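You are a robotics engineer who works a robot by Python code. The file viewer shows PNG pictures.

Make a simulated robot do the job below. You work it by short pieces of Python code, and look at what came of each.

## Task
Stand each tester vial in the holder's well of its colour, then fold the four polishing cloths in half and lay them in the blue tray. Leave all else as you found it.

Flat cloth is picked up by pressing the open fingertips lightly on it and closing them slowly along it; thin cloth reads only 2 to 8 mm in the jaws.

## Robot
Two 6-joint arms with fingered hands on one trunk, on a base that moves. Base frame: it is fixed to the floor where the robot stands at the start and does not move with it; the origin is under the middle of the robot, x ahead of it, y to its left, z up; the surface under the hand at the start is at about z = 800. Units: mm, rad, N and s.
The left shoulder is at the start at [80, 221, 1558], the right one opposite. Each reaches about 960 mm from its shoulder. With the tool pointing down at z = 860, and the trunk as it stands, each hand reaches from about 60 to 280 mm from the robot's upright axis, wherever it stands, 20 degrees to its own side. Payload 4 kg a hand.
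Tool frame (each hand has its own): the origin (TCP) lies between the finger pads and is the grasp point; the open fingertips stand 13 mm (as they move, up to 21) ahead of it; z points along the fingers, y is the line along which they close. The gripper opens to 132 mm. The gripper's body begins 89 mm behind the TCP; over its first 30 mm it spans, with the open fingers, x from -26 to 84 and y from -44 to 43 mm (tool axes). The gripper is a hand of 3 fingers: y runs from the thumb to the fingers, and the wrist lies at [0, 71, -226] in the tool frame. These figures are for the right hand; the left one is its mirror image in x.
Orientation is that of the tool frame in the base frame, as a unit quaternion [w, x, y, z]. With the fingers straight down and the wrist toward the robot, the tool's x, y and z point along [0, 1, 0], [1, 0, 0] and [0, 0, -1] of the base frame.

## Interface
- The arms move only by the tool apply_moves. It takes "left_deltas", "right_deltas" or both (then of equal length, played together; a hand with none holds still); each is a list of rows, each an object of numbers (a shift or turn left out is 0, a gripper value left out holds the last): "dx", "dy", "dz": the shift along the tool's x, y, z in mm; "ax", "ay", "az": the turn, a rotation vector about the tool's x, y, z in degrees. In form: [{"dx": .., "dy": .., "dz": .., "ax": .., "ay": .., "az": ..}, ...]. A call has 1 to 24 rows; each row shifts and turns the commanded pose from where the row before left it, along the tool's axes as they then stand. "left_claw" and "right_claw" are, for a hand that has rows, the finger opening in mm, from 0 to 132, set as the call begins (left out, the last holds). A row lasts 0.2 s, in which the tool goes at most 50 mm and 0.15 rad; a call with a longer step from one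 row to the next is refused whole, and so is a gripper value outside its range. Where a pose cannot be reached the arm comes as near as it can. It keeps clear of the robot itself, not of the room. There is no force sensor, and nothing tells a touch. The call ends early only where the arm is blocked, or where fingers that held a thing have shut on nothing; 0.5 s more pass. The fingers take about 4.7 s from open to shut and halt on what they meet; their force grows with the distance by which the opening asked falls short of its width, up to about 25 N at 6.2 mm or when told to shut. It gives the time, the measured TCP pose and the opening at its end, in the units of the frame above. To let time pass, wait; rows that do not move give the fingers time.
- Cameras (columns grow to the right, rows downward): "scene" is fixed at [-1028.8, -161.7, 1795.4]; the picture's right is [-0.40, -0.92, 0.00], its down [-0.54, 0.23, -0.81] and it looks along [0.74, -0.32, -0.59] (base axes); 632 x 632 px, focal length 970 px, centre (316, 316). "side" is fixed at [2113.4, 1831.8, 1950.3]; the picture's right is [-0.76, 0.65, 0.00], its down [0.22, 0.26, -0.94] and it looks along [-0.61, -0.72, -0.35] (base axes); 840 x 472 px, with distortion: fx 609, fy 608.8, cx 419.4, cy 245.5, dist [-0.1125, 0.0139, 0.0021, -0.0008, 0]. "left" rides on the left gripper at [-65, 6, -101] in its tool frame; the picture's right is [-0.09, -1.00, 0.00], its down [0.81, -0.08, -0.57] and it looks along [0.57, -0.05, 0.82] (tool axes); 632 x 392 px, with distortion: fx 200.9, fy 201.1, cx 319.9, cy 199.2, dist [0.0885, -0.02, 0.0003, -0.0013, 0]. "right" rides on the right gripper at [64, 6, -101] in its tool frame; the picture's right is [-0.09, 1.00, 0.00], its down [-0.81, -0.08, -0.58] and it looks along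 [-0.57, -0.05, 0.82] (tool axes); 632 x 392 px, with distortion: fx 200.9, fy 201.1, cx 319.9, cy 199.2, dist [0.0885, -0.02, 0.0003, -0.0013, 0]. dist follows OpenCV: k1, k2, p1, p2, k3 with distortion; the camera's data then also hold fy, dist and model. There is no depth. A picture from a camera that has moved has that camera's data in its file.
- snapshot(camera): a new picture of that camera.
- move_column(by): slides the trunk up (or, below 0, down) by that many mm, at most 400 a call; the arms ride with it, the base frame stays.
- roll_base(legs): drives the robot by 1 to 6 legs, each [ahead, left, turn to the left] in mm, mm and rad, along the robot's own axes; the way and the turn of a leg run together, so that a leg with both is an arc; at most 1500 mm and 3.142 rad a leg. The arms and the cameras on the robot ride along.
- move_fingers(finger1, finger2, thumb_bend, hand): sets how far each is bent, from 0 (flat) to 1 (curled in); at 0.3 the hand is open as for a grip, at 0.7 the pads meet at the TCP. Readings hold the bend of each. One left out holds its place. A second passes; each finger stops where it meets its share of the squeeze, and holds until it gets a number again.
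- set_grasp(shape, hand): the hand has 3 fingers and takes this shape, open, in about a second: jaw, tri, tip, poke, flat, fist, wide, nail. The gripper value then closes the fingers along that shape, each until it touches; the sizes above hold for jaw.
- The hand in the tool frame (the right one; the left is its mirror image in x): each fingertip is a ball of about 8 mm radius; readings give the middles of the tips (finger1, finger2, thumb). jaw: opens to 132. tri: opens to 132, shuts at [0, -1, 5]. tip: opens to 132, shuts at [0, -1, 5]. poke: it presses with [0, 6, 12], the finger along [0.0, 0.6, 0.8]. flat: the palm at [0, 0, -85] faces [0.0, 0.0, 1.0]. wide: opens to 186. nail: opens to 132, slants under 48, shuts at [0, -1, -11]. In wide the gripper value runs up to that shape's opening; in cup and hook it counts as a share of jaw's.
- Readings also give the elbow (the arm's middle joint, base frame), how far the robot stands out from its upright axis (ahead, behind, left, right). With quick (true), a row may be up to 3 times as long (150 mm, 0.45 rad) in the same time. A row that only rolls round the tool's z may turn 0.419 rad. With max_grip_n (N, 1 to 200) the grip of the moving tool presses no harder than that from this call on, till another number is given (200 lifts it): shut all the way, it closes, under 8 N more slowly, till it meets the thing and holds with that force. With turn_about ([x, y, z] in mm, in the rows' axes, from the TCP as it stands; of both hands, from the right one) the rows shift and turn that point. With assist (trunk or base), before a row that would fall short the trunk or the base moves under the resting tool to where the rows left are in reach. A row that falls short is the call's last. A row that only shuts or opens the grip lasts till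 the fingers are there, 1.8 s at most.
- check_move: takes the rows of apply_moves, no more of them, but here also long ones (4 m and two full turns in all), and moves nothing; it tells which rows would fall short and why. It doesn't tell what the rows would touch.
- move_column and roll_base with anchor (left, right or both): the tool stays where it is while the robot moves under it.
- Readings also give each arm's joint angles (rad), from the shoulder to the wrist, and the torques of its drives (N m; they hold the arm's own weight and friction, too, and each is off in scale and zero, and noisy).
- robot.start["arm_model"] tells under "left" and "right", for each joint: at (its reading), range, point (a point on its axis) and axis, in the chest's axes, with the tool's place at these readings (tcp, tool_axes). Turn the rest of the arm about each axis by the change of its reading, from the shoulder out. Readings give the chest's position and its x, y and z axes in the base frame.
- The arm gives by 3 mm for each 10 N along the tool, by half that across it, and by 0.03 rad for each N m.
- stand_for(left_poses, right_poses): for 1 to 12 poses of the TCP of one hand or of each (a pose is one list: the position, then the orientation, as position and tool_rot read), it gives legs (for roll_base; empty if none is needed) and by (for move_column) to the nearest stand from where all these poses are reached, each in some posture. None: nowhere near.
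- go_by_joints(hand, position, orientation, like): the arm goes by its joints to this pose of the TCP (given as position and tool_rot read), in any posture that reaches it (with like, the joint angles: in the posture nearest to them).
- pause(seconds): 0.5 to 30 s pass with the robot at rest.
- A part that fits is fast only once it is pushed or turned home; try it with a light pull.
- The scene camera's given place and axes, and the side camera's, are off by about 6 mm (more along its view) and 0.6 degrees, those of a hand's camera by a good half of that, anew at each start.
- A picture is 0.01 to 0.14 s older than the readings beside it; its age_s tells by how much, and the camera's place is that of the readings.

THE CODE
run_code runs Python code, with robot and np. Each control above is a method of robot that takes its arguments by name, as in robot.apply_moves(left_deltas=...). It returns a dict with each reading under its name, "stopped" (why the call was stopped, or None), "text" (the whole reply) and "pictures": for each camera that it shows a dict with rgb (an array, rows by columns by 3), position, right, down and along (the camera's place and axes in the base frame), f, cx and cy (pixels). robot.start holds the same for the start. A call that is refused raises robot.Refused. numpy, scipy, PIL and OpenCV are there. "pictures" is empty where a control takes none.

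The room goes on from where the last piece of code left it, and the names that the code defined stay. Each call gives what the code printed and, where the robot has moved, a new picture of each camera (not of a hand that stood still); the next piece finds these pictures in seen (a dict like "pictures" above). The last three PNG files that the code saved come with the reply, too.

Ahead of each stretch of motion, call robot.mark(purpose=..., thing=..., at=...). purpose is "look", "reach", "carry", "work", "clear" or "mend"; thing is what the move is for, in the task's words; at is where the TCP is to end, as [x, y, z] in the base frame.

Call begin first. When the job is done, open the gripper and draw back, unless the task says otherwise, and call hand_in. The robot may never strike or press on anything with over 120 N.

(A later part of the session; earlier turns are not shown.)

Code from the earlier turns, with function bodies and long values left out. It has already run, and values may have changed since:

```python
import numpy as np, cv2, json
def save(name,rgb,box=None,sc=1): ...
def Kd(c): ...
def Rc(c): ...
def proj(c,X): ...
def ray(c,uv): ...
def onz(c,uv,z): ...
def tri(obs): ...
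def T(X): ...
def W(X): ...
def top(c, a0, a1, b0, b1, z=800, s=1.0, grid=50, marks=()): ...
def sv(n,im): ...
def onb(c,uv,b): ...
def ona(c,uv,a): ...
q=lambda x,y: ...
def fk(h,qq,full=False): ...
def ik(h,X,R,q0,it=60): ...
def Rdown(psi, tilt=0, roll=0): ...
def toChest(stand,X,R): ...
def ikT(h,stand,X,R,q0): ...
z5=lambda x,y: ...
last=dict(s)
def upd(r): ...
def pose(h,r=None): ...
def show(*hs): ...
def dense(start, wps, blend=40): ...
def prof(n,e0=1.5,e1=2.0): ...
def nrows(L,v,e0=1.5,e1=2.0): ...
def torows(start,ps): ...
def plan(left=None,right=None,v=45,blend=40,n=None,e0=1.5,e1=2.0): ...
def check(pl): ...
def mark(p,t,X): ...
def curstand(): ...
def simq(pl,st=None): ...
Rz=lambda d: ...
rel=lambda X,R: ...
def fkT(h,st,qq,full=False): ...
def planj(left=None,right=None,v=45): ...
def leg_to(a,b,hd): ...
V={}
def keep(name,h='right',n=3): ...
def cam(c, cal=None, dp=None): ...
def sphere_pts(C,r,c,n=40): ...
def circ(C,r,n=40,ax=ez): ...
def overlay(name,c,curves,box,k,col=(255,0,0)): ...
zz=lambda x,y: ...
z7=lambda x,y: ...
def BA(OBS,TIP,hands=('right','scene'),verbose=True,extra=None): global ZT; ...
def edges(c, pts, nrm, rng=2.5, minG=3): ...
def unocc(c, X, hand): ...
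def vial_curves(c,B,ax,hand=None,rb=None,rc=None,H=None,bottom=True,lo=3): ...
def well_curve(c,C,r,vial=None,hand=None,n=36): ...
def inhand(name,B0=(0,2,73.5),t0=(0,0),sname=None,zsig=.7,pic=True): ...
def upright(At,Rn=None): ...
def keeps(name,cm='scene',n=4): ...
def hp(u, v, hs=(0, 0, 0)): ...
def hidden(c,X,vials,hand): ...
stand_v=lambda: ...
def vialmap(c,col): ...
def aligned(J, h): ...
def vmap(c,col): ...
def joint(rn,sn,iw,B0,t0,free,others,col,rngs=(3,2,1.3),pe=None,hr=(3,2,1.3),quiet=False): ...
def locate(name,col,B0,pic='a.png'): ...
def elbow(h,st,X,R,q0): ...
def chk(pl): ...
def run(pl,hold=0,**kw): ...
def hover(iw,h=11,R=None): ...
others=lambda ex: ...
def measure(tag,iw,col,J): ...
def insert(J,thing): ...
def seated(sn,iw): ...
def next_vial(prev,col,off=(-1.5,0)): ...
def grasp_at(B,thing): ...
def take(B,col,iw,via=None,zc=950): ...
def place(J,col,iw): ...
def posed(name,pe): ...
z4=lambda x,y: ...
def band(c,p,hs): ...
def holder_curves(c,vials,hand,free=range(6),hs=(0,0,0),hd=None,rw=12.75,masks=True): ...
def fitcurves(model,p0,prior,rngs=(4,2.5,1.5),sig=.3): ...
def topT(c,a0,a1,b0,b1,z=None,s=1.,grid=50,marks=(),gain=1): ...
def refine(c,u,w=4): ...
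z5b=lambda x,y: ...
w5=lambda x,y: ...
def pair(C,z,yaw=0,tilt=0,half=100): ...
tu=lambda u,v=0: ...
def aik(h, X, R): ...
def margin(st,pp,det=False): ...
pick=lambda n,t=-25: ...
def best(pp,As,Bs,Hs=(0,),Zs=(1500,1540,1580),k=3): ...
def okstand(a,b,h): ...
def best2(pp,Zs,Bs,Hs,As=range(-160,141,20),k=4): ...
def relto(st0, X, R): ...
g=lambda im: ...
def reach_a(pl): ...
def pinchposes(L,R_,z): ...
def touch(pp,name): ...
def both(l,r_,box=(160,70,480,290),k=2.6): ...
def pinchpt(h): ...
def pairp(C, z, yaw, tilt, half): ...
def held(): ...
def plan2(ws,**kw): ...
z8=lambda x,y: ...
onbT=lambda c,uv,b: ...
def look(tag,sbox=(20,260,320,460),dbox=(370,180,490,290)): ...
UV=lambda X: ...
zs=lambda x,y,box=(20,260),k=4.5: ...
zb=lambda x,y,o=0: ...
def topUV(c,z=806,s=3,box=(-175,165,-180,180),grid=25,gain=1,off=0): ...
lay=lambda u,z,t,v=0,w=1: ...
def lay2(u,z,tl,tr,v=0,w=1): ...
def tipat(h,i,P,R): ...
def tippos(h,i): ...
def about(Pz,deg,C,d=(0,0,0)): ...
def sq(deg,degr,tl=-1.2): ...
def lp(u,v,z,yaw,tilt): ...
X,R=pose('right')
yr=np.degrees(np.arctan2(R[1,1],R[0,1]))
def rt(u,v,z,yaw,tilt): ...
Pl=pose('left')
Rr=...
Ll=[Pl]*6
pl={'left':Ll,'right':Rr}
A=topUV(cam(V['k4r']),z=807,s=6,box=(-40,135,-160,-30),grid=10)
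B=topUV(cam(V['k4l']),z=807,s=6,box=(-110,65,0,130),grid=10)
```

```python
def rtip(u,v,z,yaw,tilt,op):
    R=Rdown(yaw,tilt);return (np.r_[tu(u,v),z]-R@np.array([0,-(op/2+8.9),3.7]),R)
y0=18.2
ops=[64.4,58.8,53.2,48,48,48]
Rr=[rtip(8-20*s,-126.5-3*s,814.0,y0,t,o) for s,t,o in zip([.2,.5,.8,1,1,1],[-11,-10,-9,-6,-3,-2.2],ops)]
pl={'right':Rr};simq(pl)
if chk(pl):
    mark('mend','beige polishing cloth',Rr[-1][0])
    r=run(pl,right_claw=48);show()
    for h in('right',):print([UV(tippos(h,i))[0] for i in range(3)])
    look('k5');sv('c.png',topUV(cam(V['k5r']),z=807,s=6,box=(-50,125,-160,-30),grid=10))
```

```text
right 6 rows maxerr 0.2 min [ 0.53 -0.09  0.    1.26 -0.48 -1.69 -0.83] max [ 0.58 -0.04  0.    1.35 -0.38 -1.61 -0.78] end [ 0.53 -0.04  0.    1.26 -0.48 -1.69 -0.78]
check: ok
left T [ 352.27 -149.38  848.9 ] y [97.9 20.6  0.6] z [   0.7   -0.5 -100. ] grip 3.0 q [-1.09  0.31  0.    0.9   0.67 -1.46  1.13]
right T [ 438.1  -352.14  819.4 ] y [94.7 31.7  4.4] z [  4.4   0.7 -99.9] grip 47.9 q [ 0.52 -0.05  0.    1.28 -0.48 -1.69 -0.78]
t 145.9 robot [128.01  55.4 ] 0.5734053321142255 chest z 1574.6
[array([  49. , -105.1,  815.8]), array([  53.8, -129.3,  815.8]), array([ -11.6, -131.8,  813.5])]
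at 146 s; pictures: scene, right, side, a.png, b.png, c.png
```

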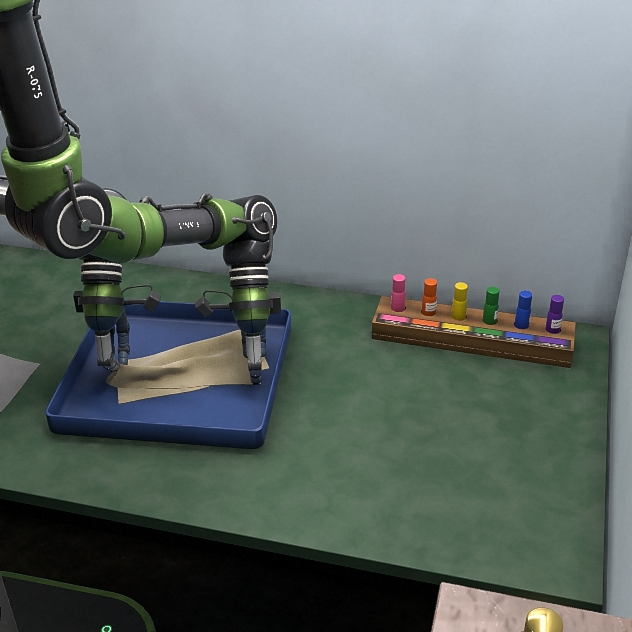

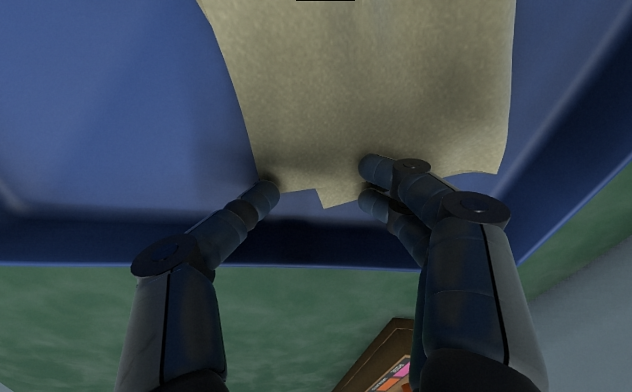

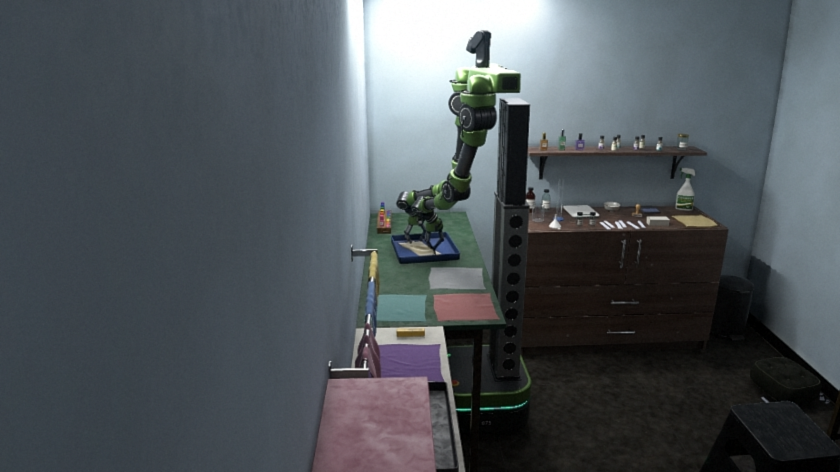

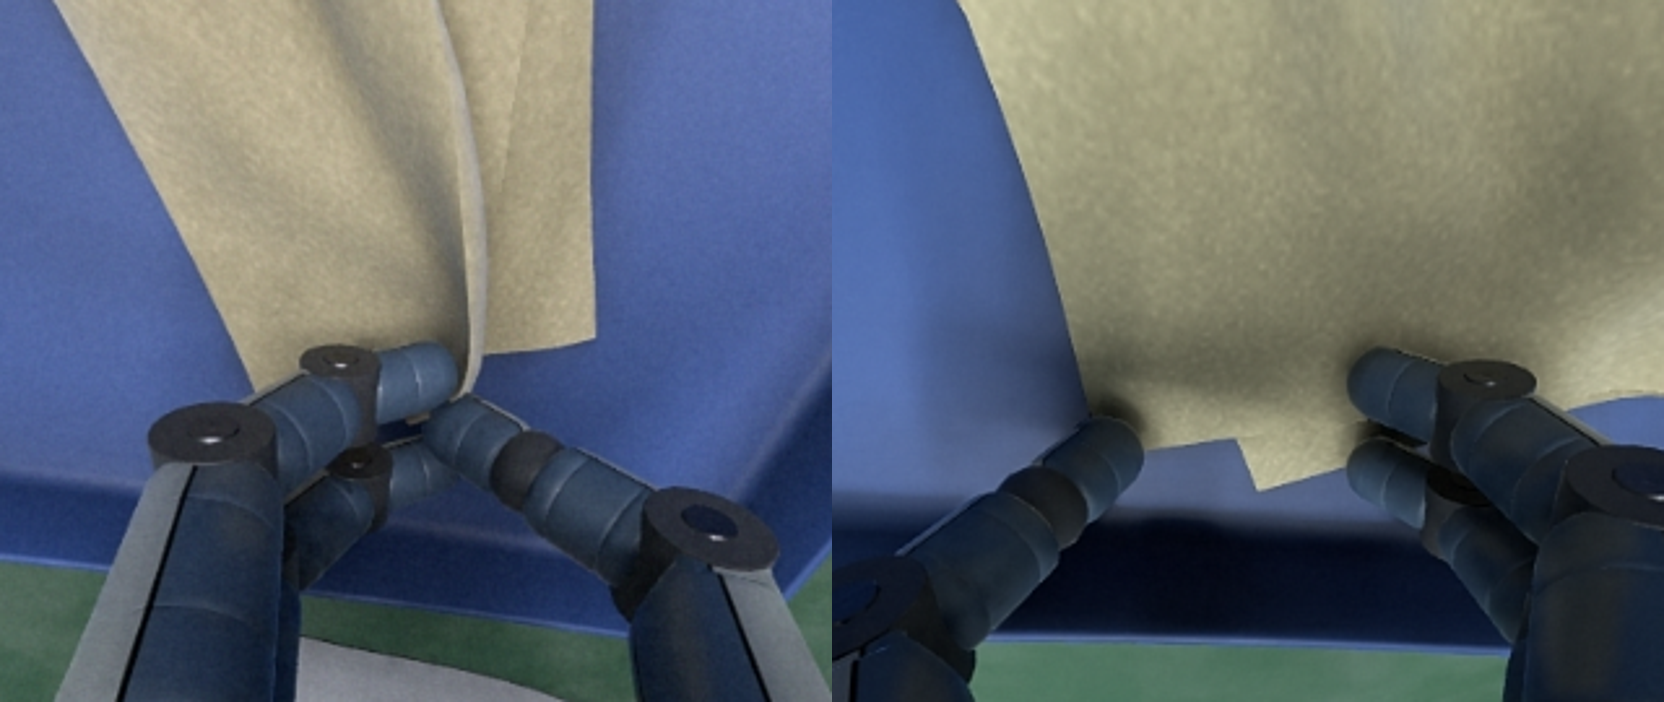

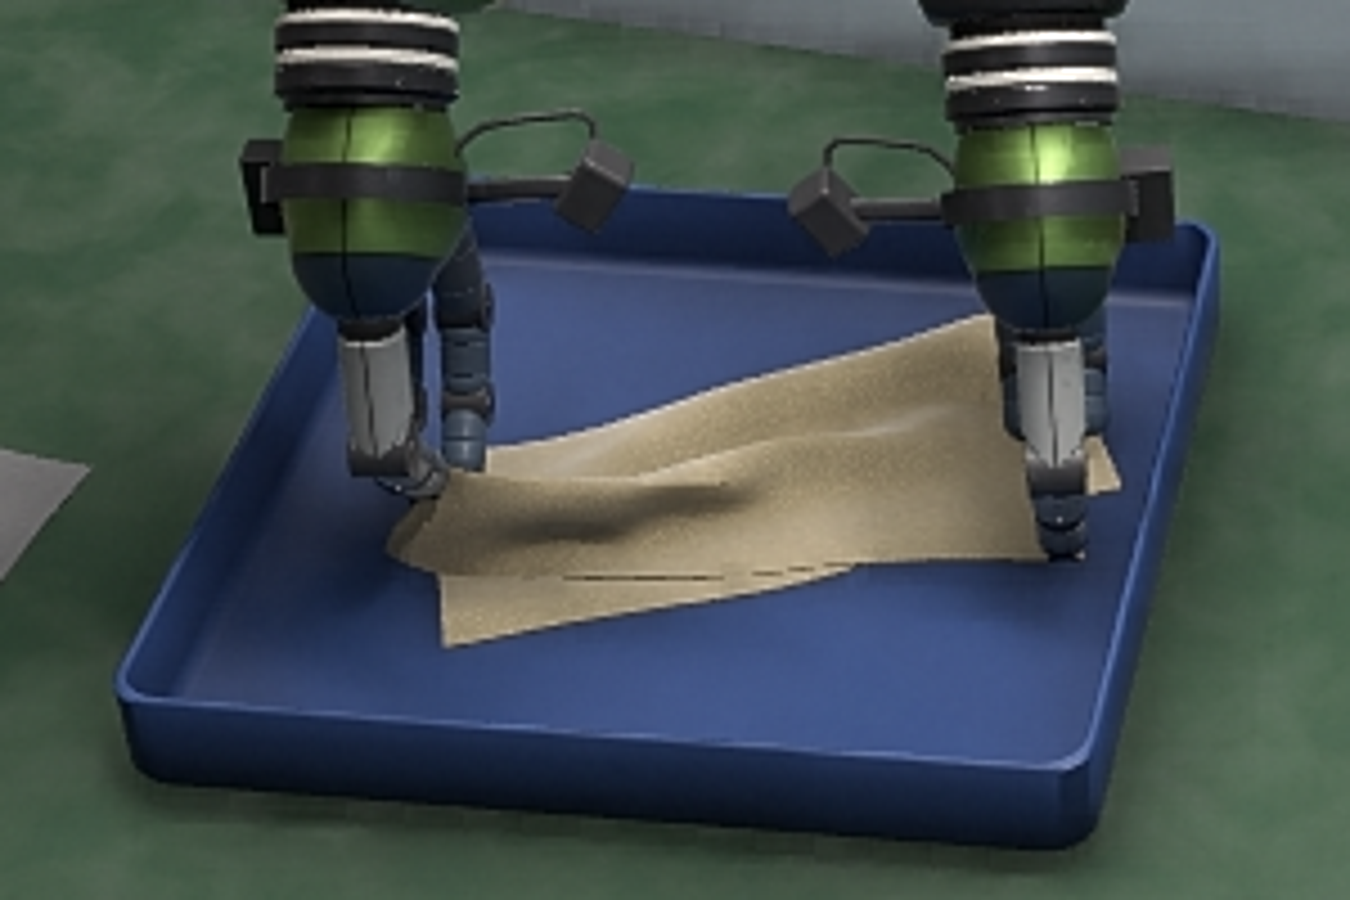

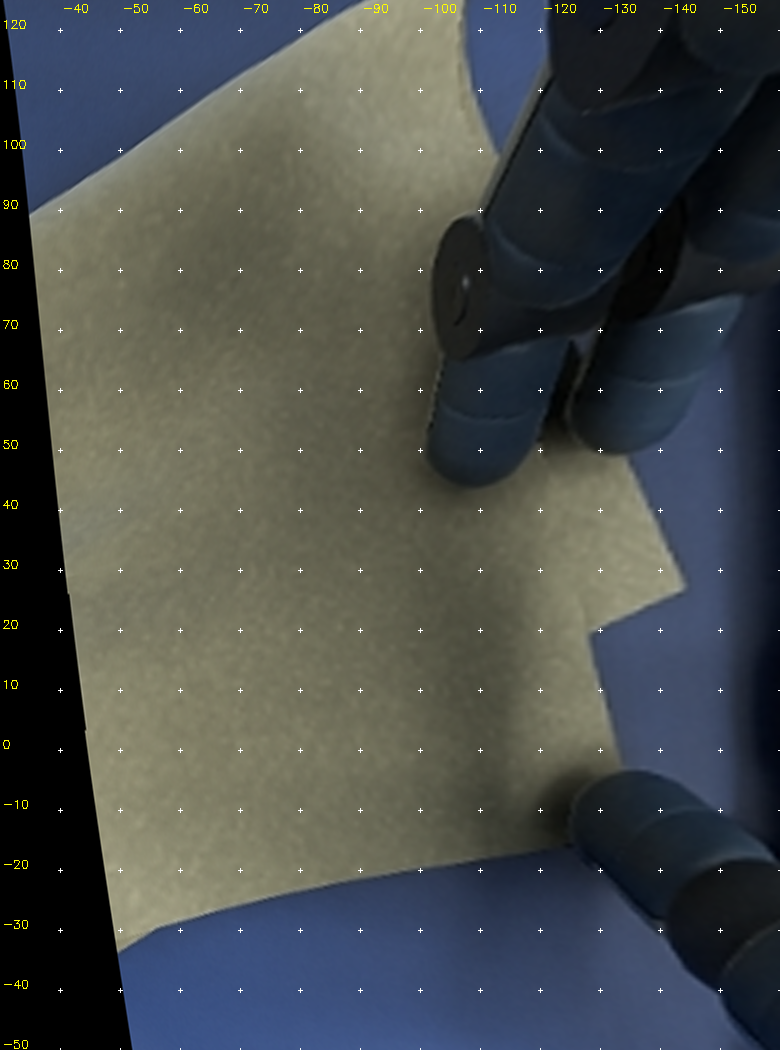

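```python
X,R=pose('right');ey=R[:,1].copy();ey[2]=0;ey/=np.linalg.norm(ey)
R1=Rdown(18.5,-2.2)
Rr=[(X+ey*a+[0,0,dz],R1) for a,dz in zip([3,6,9,12,14,15,15,15,15,15],[0,0,0,0,.5,1.5,2.2,2.2,2.2,2.2])]
pl={'right':Rr}
if chk(pl):
    mark('mend','beige polishing cloth',Rr[-1][0])
    r=run(pl,right_claw=0,max_grip_n=20);show()
    for h in('right',):print([UV(tippos(h,i))[0] for i in range(3)])
    look('k6');sv('c.png',topUV(cam(V['k6r']),z=807,s=6,box=(-50,125,-160,-30),grid=10))
```

```text
check: ok
left T [ 352.31 -149.6   848.8 ] y [97.9 20.6  0.6] z [   0.7   -0.5 -100. ] grip 3.0 q [-1.09  0.31  0.    0.9   0.67 -1.46  1.13]
right T [ 451.66 -346.84  820.6 ] y [94.8 31.7  4. ] z [  3.6   1.6 -99.9] grip 0.0 q [ 0.49 -0.02  0.    1.25 -0.46 -1.71 -0.76]
t 148.4 robot [128.01  55.4 ] 0.5161095526011432 chest z 1574.5
[array([  38.8, -107.6,  814.2]), array([  37.3, -131.9,  816.5]), array([  29.4, -121.4,  815.8])]
at 149 s; pictures: scene, right, side, a.png, b.png, c.png
```

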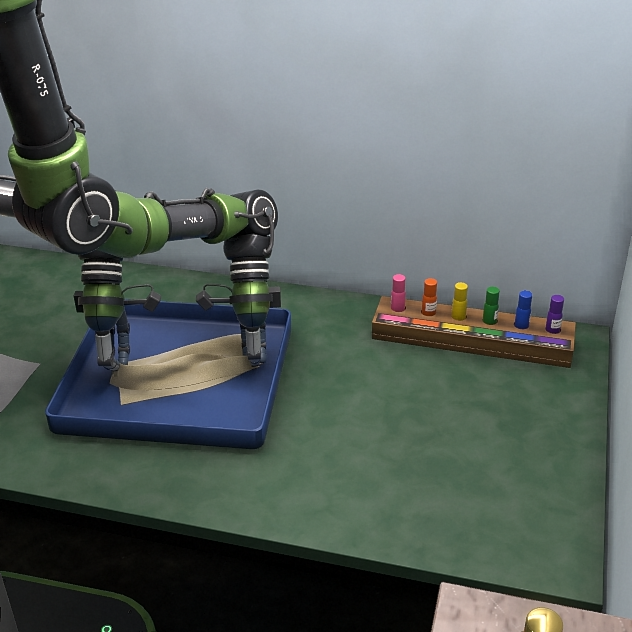

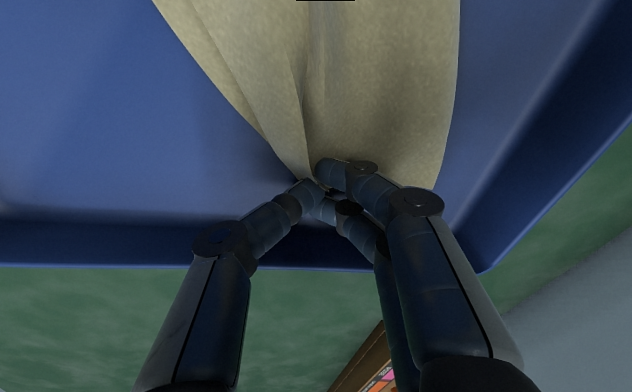

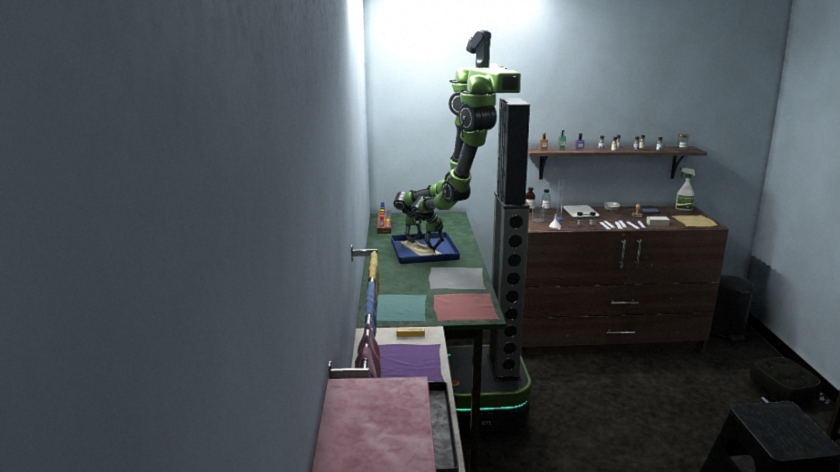

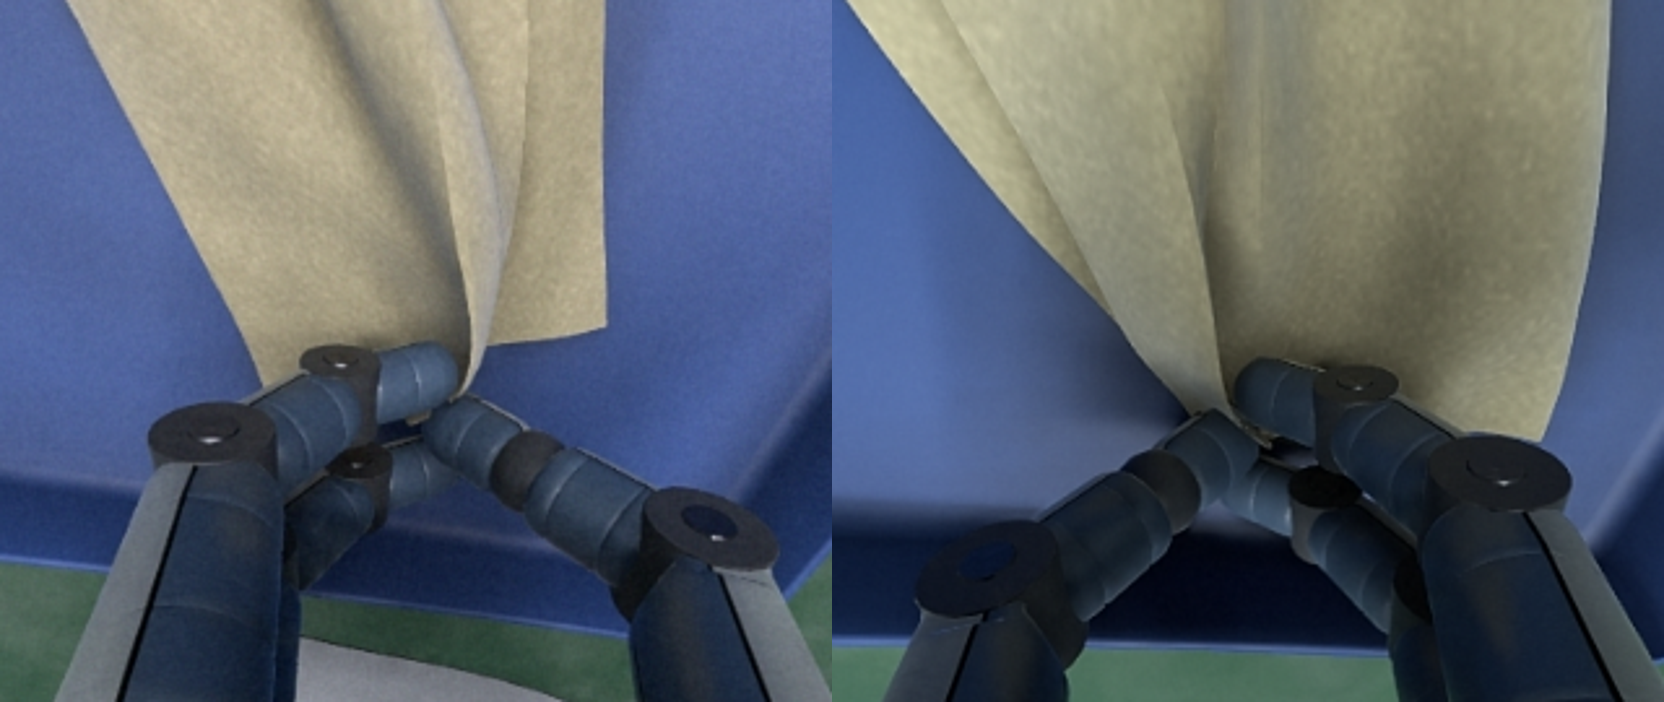

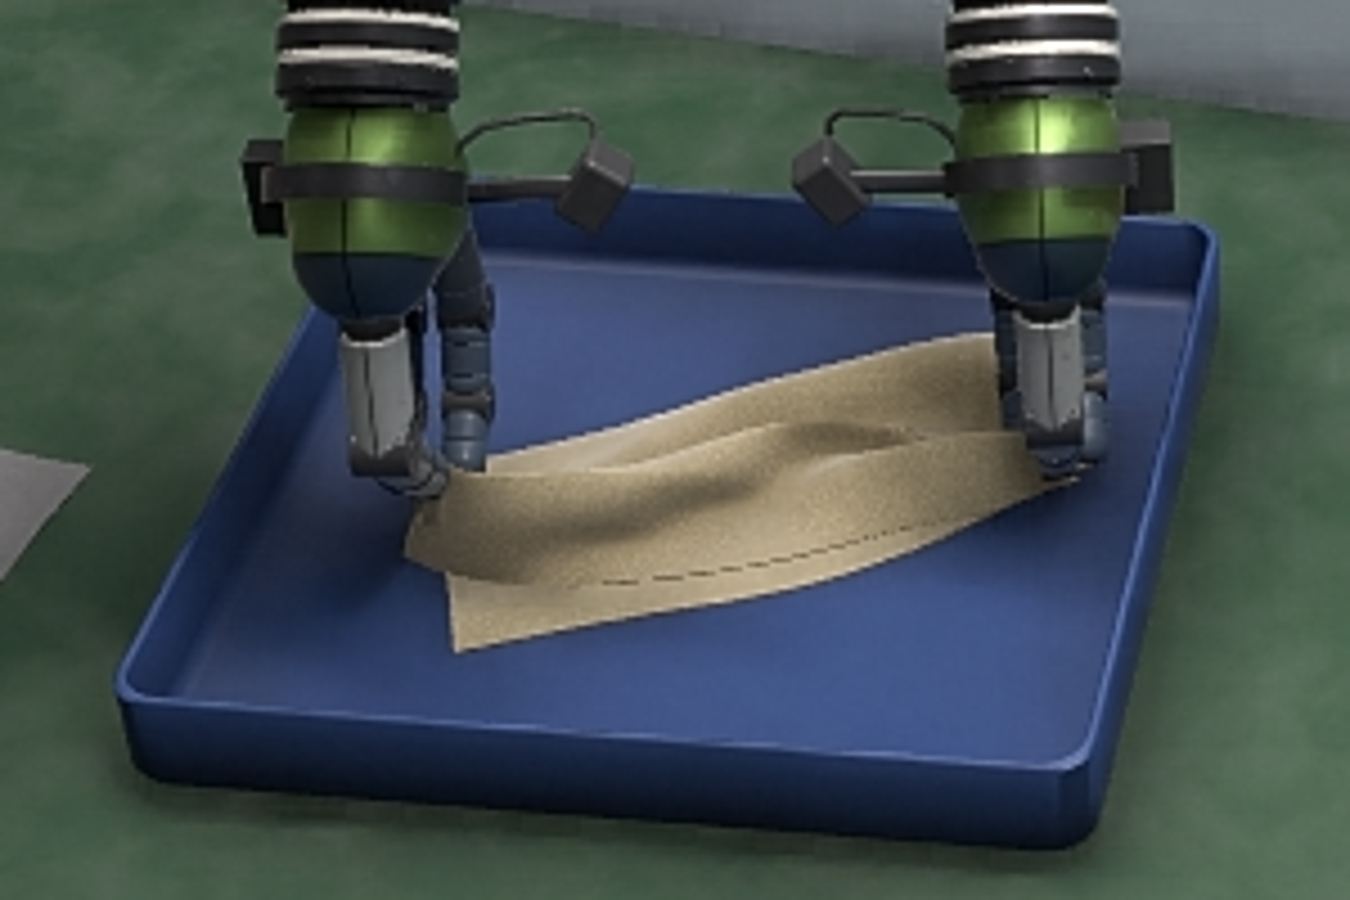

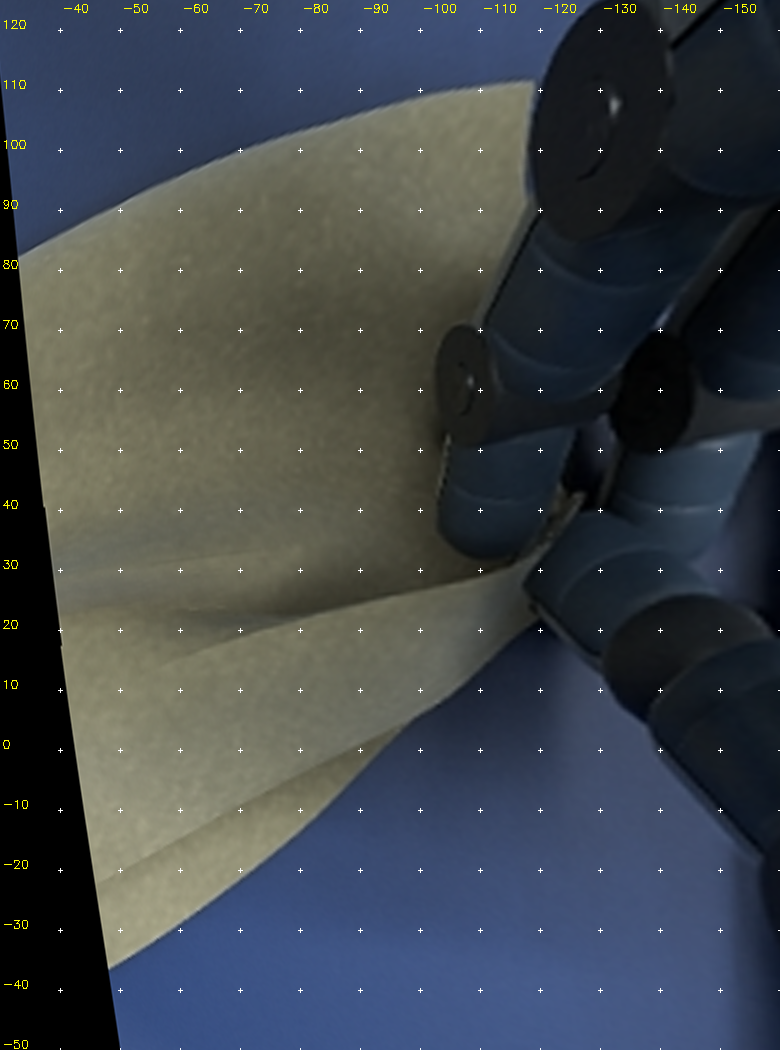

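```python
PP={h:pinchpt(h) for h in('left','right')};print(PP)
def hp(h,u,v,z,yaw,tilt):
    R=Rdown(yaw,tilt);return (np.r_[tu(u,v),z]-R@PP[h],R)
def two(l,r): return {'left':hp('left',*l),'right':hp('right',*r)}
for h in PP: X,R=pose(h);print(h,UV(X+R@PP[h]))
ws=[two((-25,90,880,12,-5),(42,-112,862,17,-5)),two((40,100,955,9,-16),(75,-110,968,11,-16)),two((118,106,1020,6.4,-25),(118,-108,1043,6.4,-25))]
pl=plan2(ws,v=32,blend=40);simq(pl)
for a,b in zip(pl['left'],pl['right']):print(round(np.linalg.norm(a[0]+a[1]@PP['left']-b[0]-b[1]@PP['right'])),end=' ')
if chk(pl):
    mark('mend','beige polishing cloth',pl['right'][-1][0])
    r=run(pl,left_claw=0,right_claw=0);show()
    look('k7',sbox=(20,170,320,470))
```

```text
{'left': array([0.  , 0.48, 1.52]), 'right': array([ 0.  , -0.92,  5.  ])}
left [[-41.8  86.7 847.3]]
right [[  33.7 -120.6  815.6]]
left 10 rows maxerr 0.3 min [-1.1   0.23  0.    0.96  0.24 -1.89  1.14] max [-0.97  0.3   0.    1.51  0.64 -1.49  1.25] end [-0.97  0.26  0.    1.51  0.24 -1.89  1.14]
right 10 rows maxerr 41.0 min [ 0.49 -0.13  0.    1.3  -0.45 -2.01 -0.81] max [ 0.52 -0.04  0.    2.03 -0.18 -1.74 -0.7 ] end [ 0.51 -0.1   0.    2.03 -0.18 -2.01 -0.7 ]
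220 215 213 212 212 212 213 214 215 215 check: ['right hand would fall short: row 7, 8, 9 (row 7: joint 5 at its end (1 is at the shoulder); short by 29.0 mm and 0.052 rad; no clear posture reaches the last pose from here; it does with the base 141.0 mm ahead and 141.0 to the left; it does with the tool turned by [-0.14, -0.227, 0.0] rad about the base axes; with assist the ro']
at 149 s; pictures: scene, side
```

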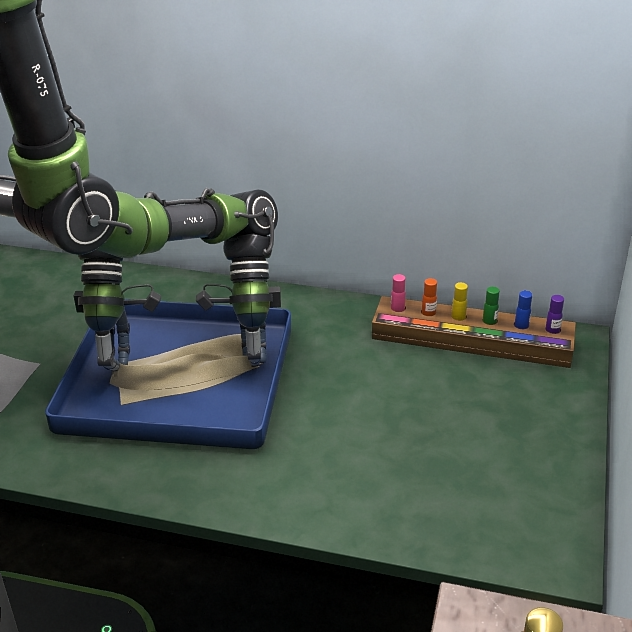

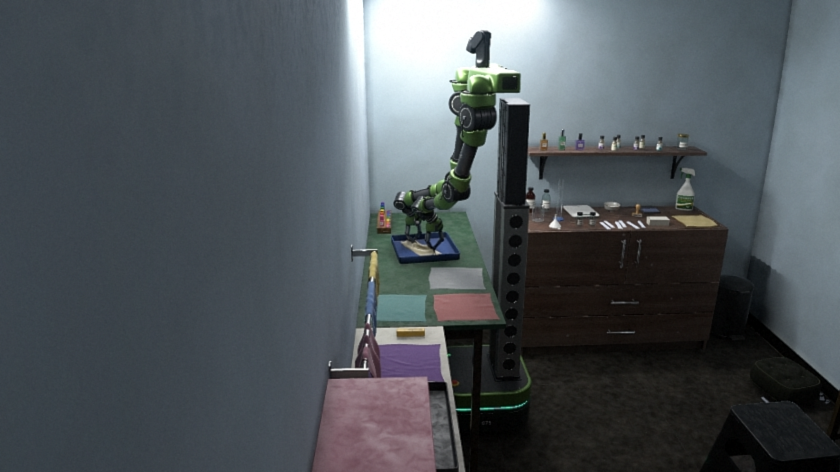

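```python
ws=[two((-25,90,880,12,-6),(42,-112,862,17,-8)),two((40,100,955,9,-20),(75,-110,968,11,-28)),two((118,106,1020,6.4,-32),(118,-108,1043,6.4,-44))]
pl=plan2(ws,v=32,blend=40);simq(pl)
for a,b in zip(pl['left'],pl['right']):print(round(np.linalg.norm(a[0]+a[1]@PP['left']-b[0]-b[1]@PP['right'])),end=' ')
ok=chk(pl)
ws2=[two((118,106,995,6.4,-28),(112,-108,1015,6.4,-40)),two((40,106,920,6.4,-17),(25,-108,925,6.4,-24)),two((-35,106,862,6.4,-8),(-55,-108,850,6.4,-10)),two((-105,106,858,6.4,-5),(-125,-108,848,6.4,-6)),two((-85,106,832,6.4,-3),(-108,-108,828,6.4,-4))]
pl2=plan2(ws+ws2,v=50,blend=30,n=24);simq(pl2);chk(pl2)
if ok:
    mark('mend','beige polishing cloth',pl['right'][-1][0])
    r=run(pl,left_claw=0,right_claw=0);show()
    look('k7',sbox=(20,170,320,470))
```

```text
left 10 rows maxerr 0.1 min [-1.11  0.21  0.    0.96  0.13 -1.83  1.16] max [-1.02  0.3   0.    1.55  0.64 -1.49  1.27] end [-1.02  0.23  0.    1.55  0.13 -1.83  1.16]
right 10 rows maxerr 0.1 min [ 0.5  -0.27  0.    1.32 -0.45 -1.83 -0.85] max [ 0.68 -0.04  0.    2.11  0.05 -1.73 -0.77] end [ 0.68 -0.27  0.    2.11  0.05 -1.79 -0.77]
220 215 212 212 212 212 213 214 215 215 check: ok
left 24 rows maxerr 0.3 min [-1.25  0.19  0.    0.95  0.13 -1.82  1.14] max [-1.    0.3   0.    1.53  0.64 -1.43  1.27] end [-1.2   0.25  0.    0.96  0.63 -1.43  1.14]
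right 24 rows maxerr 0.3 min [ 0.5  -0.36  0.    1.31 -0.51 -1.83 -0.98] max [ 0.93 -0.04  0.    2.1   0.04 -1.63 -0.76] end [ 0.86 -0.31  0.    1.56 -0.51 -1.64 -0.9 ]
check: ok
left T [ 508.98 -112.84 1020.5 ] y [84.3  9.3 53. ] z [ 52.6   6.6 -84.8] grip 2.0 q [-1.02  0.22  0.    1.55  0.13 -1.84  1.16]
right T [ 530.26 -325.43 1046.4 ] y [71.7  8.5 69.2] z [ 68.7   8.1 -72.2] grip 0.0 q [ 0.66 -0.27  0.    2.12  0.05 -1.79 -0.76]
t 151.1 robot [128.01  55.4 ] 0.5161095526011432 chest z 1574.5
at 152 s; pictures: scene, right, left, side, a.png, b.png, c.png
```

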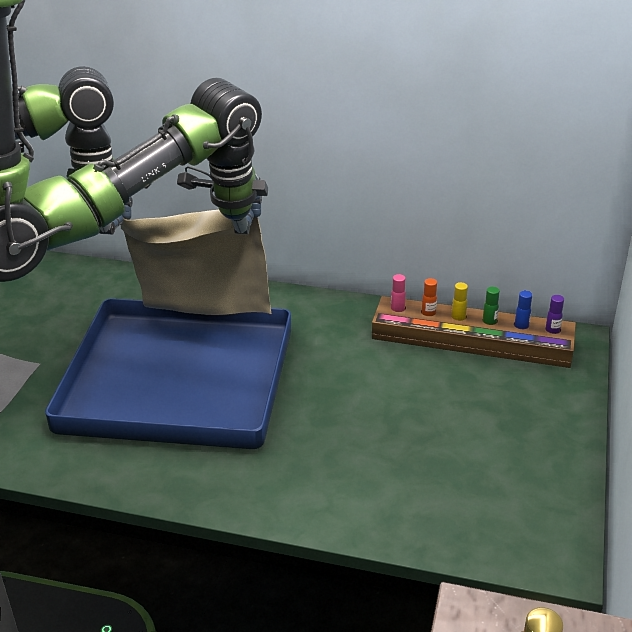

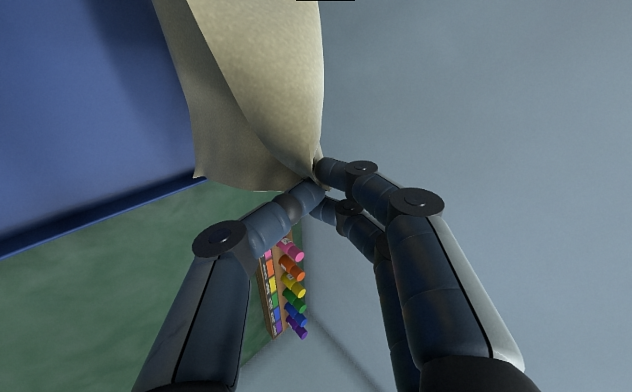

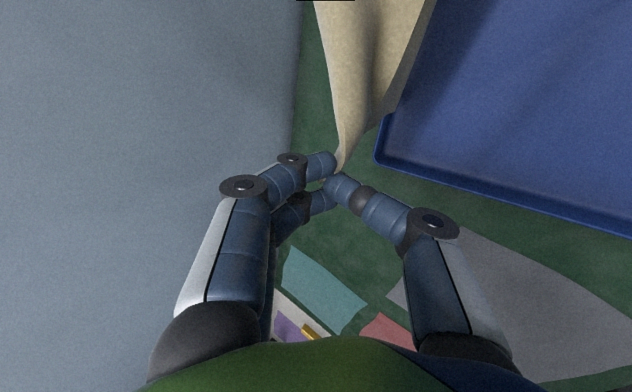

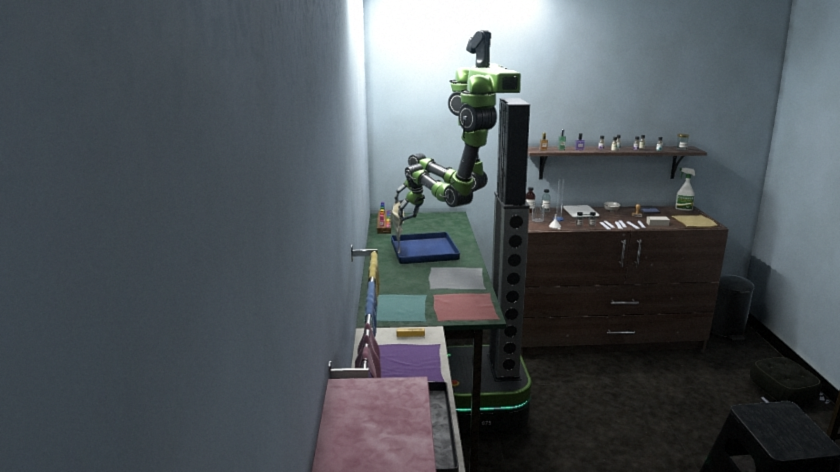

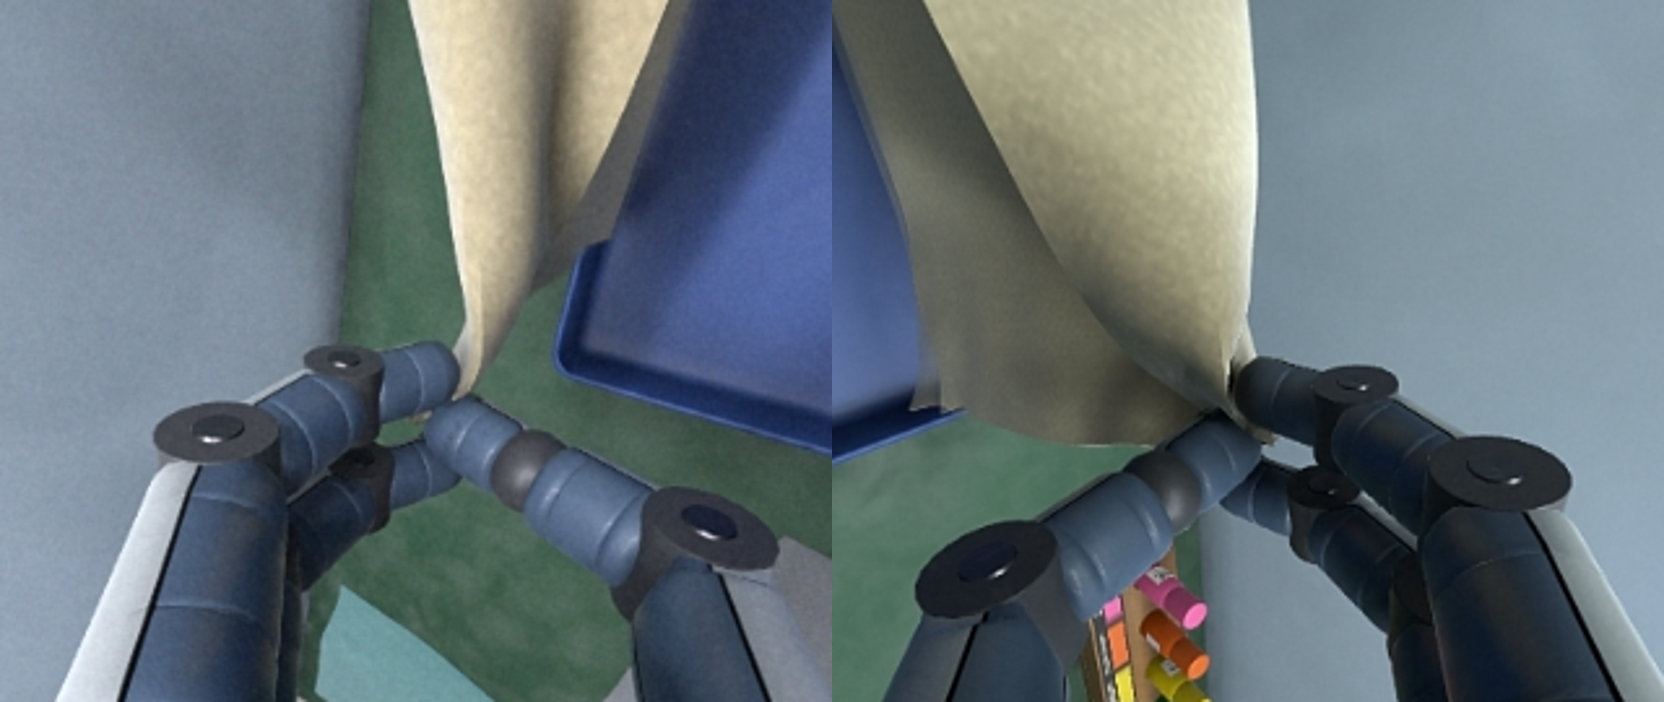

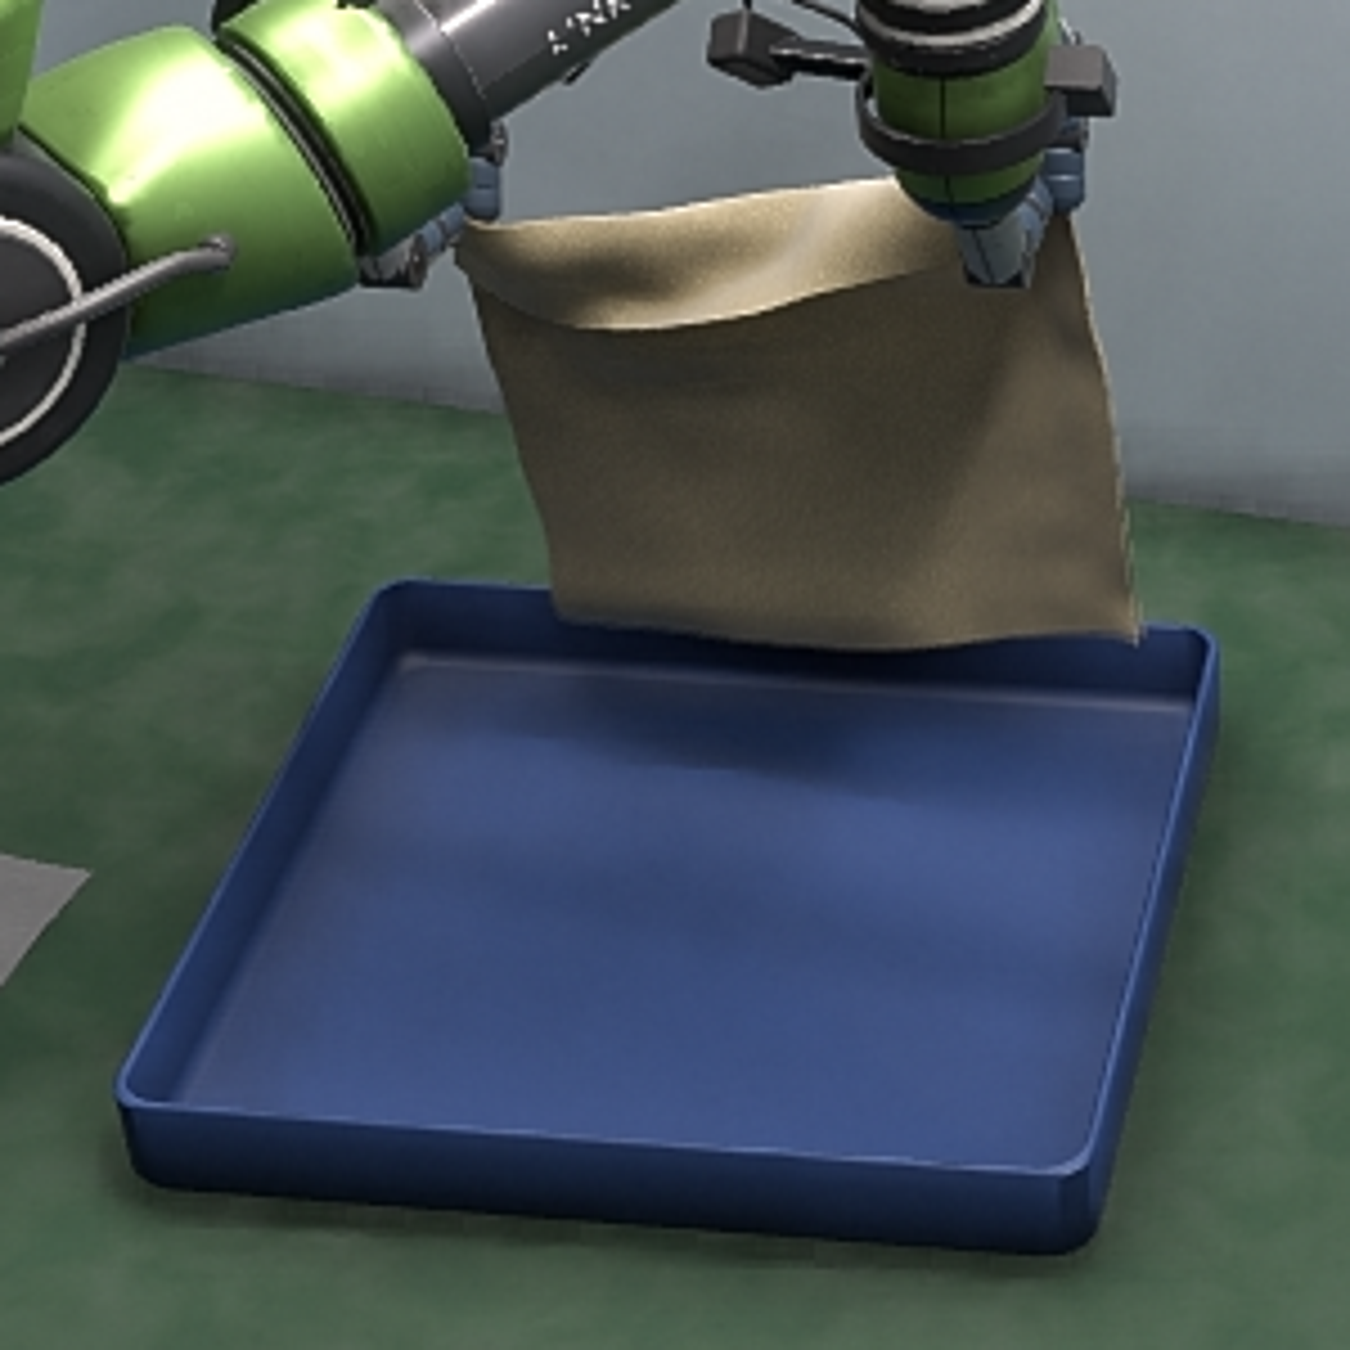

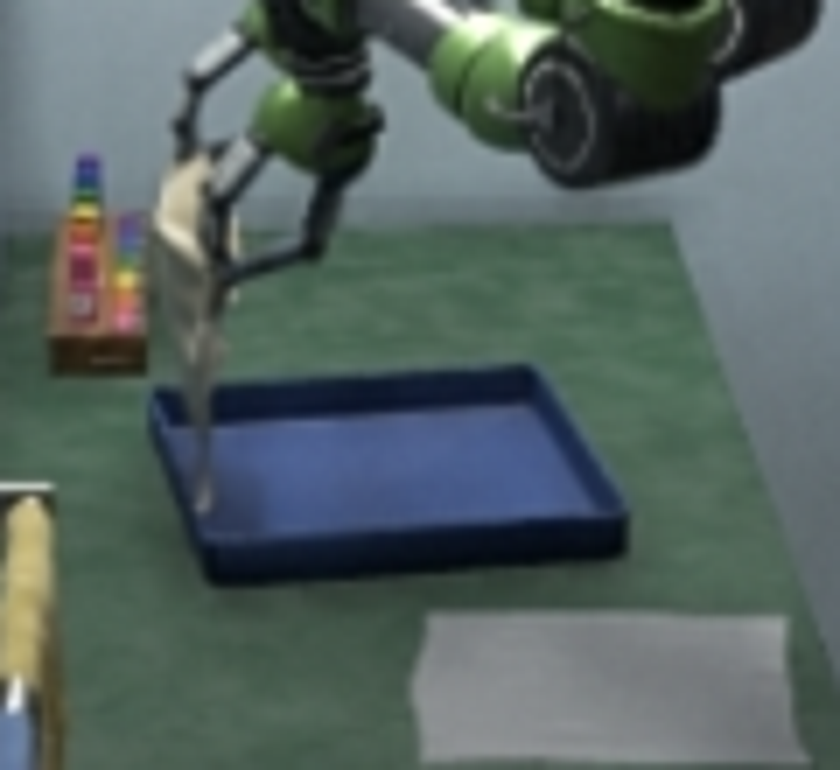

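```python
c=cam(V['sk7'])
def onu(c,px,u):
    p0=onz(c,px,800.);p1=onz(c,px,900.);a,b=UV(p0)[0],UV(p1)[0];t=(u-a[0])/(b[0]-a[0]);return a+t*(b-a)
for px in[(143.3,307.8),(207,314.4),(272.7,312.7)]:print(onu(c,px,122))
ws2=[two((114,108,978,6.4,-26),(108,-106,997,6.4,-37)),two((45,108,912,6.4,-17),(30,-106,922,6.4,-24)),two((-15,108,864,6.4,-9),(-35,-106,860,6.4,-12)),two((-100,108,858,6.4,-5),(-118,-106,852,6.4,-6)),two((-84,108,831,6.4,-3),(-104,-106,828,6.4,-4))]
pl=plan2(ws2,v=30,blend=16);simq(pl)
if chk(pl):
    mark('mend','beige polishing cloth',pl['right'][-1][0])
    r=run(pl,left_claw=0,right_claw=0);show()
    look('k8');sv('c.png',topUV(cam(V['sk8'])))
```

```text
[122.    86.37 840.78]
[122.   -24.64 835.87]
[ 122.   -138.52  848.58]
left 14 rows maxerr 0.3 min [-1.24  0.19  0.    0.96  0.16 -1.82  1.13] max [-0.99  0.24  0.    1.5   0.63 -1.43  1.23] end [-1.2   0.24  0.    0.96  0.63 -1.43  1.14]
right 14 rows maxerr 0.3 min [ 0.64 -0.36  0.    1.56 -0.5  -1.79 -0.96] max [ 0.9  -0.26  0.    2.08  0.02 -1.65 -0.75] end [ 0.84 -0.31  0.    1.56 -0.5  -1.65 -0.88]
check: ok
left T [ 307.13 -133.36  833.1 ] y [99.2 11.4  4.9] z [  4.9   0.3 -99.9] grip 2.0 q [-1.19  0.23  0.    0.98  0.63 -1.44  1.14]
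right T [ 314.07 -346.93  831.8 ] y [99.2 10.7  7.2] z [  7.2   0.6 -99.7] grip 0.0 q [ 0.82 -0.31  0.    1.56 -0.49 -1.65 -0.86]
t 156.4 robot [128.01  55.4 ] 0.5161095526011432 chest z 1574.5
at 156 s; pictures: scene, right, left, side, a.png, b.png, c.png
```

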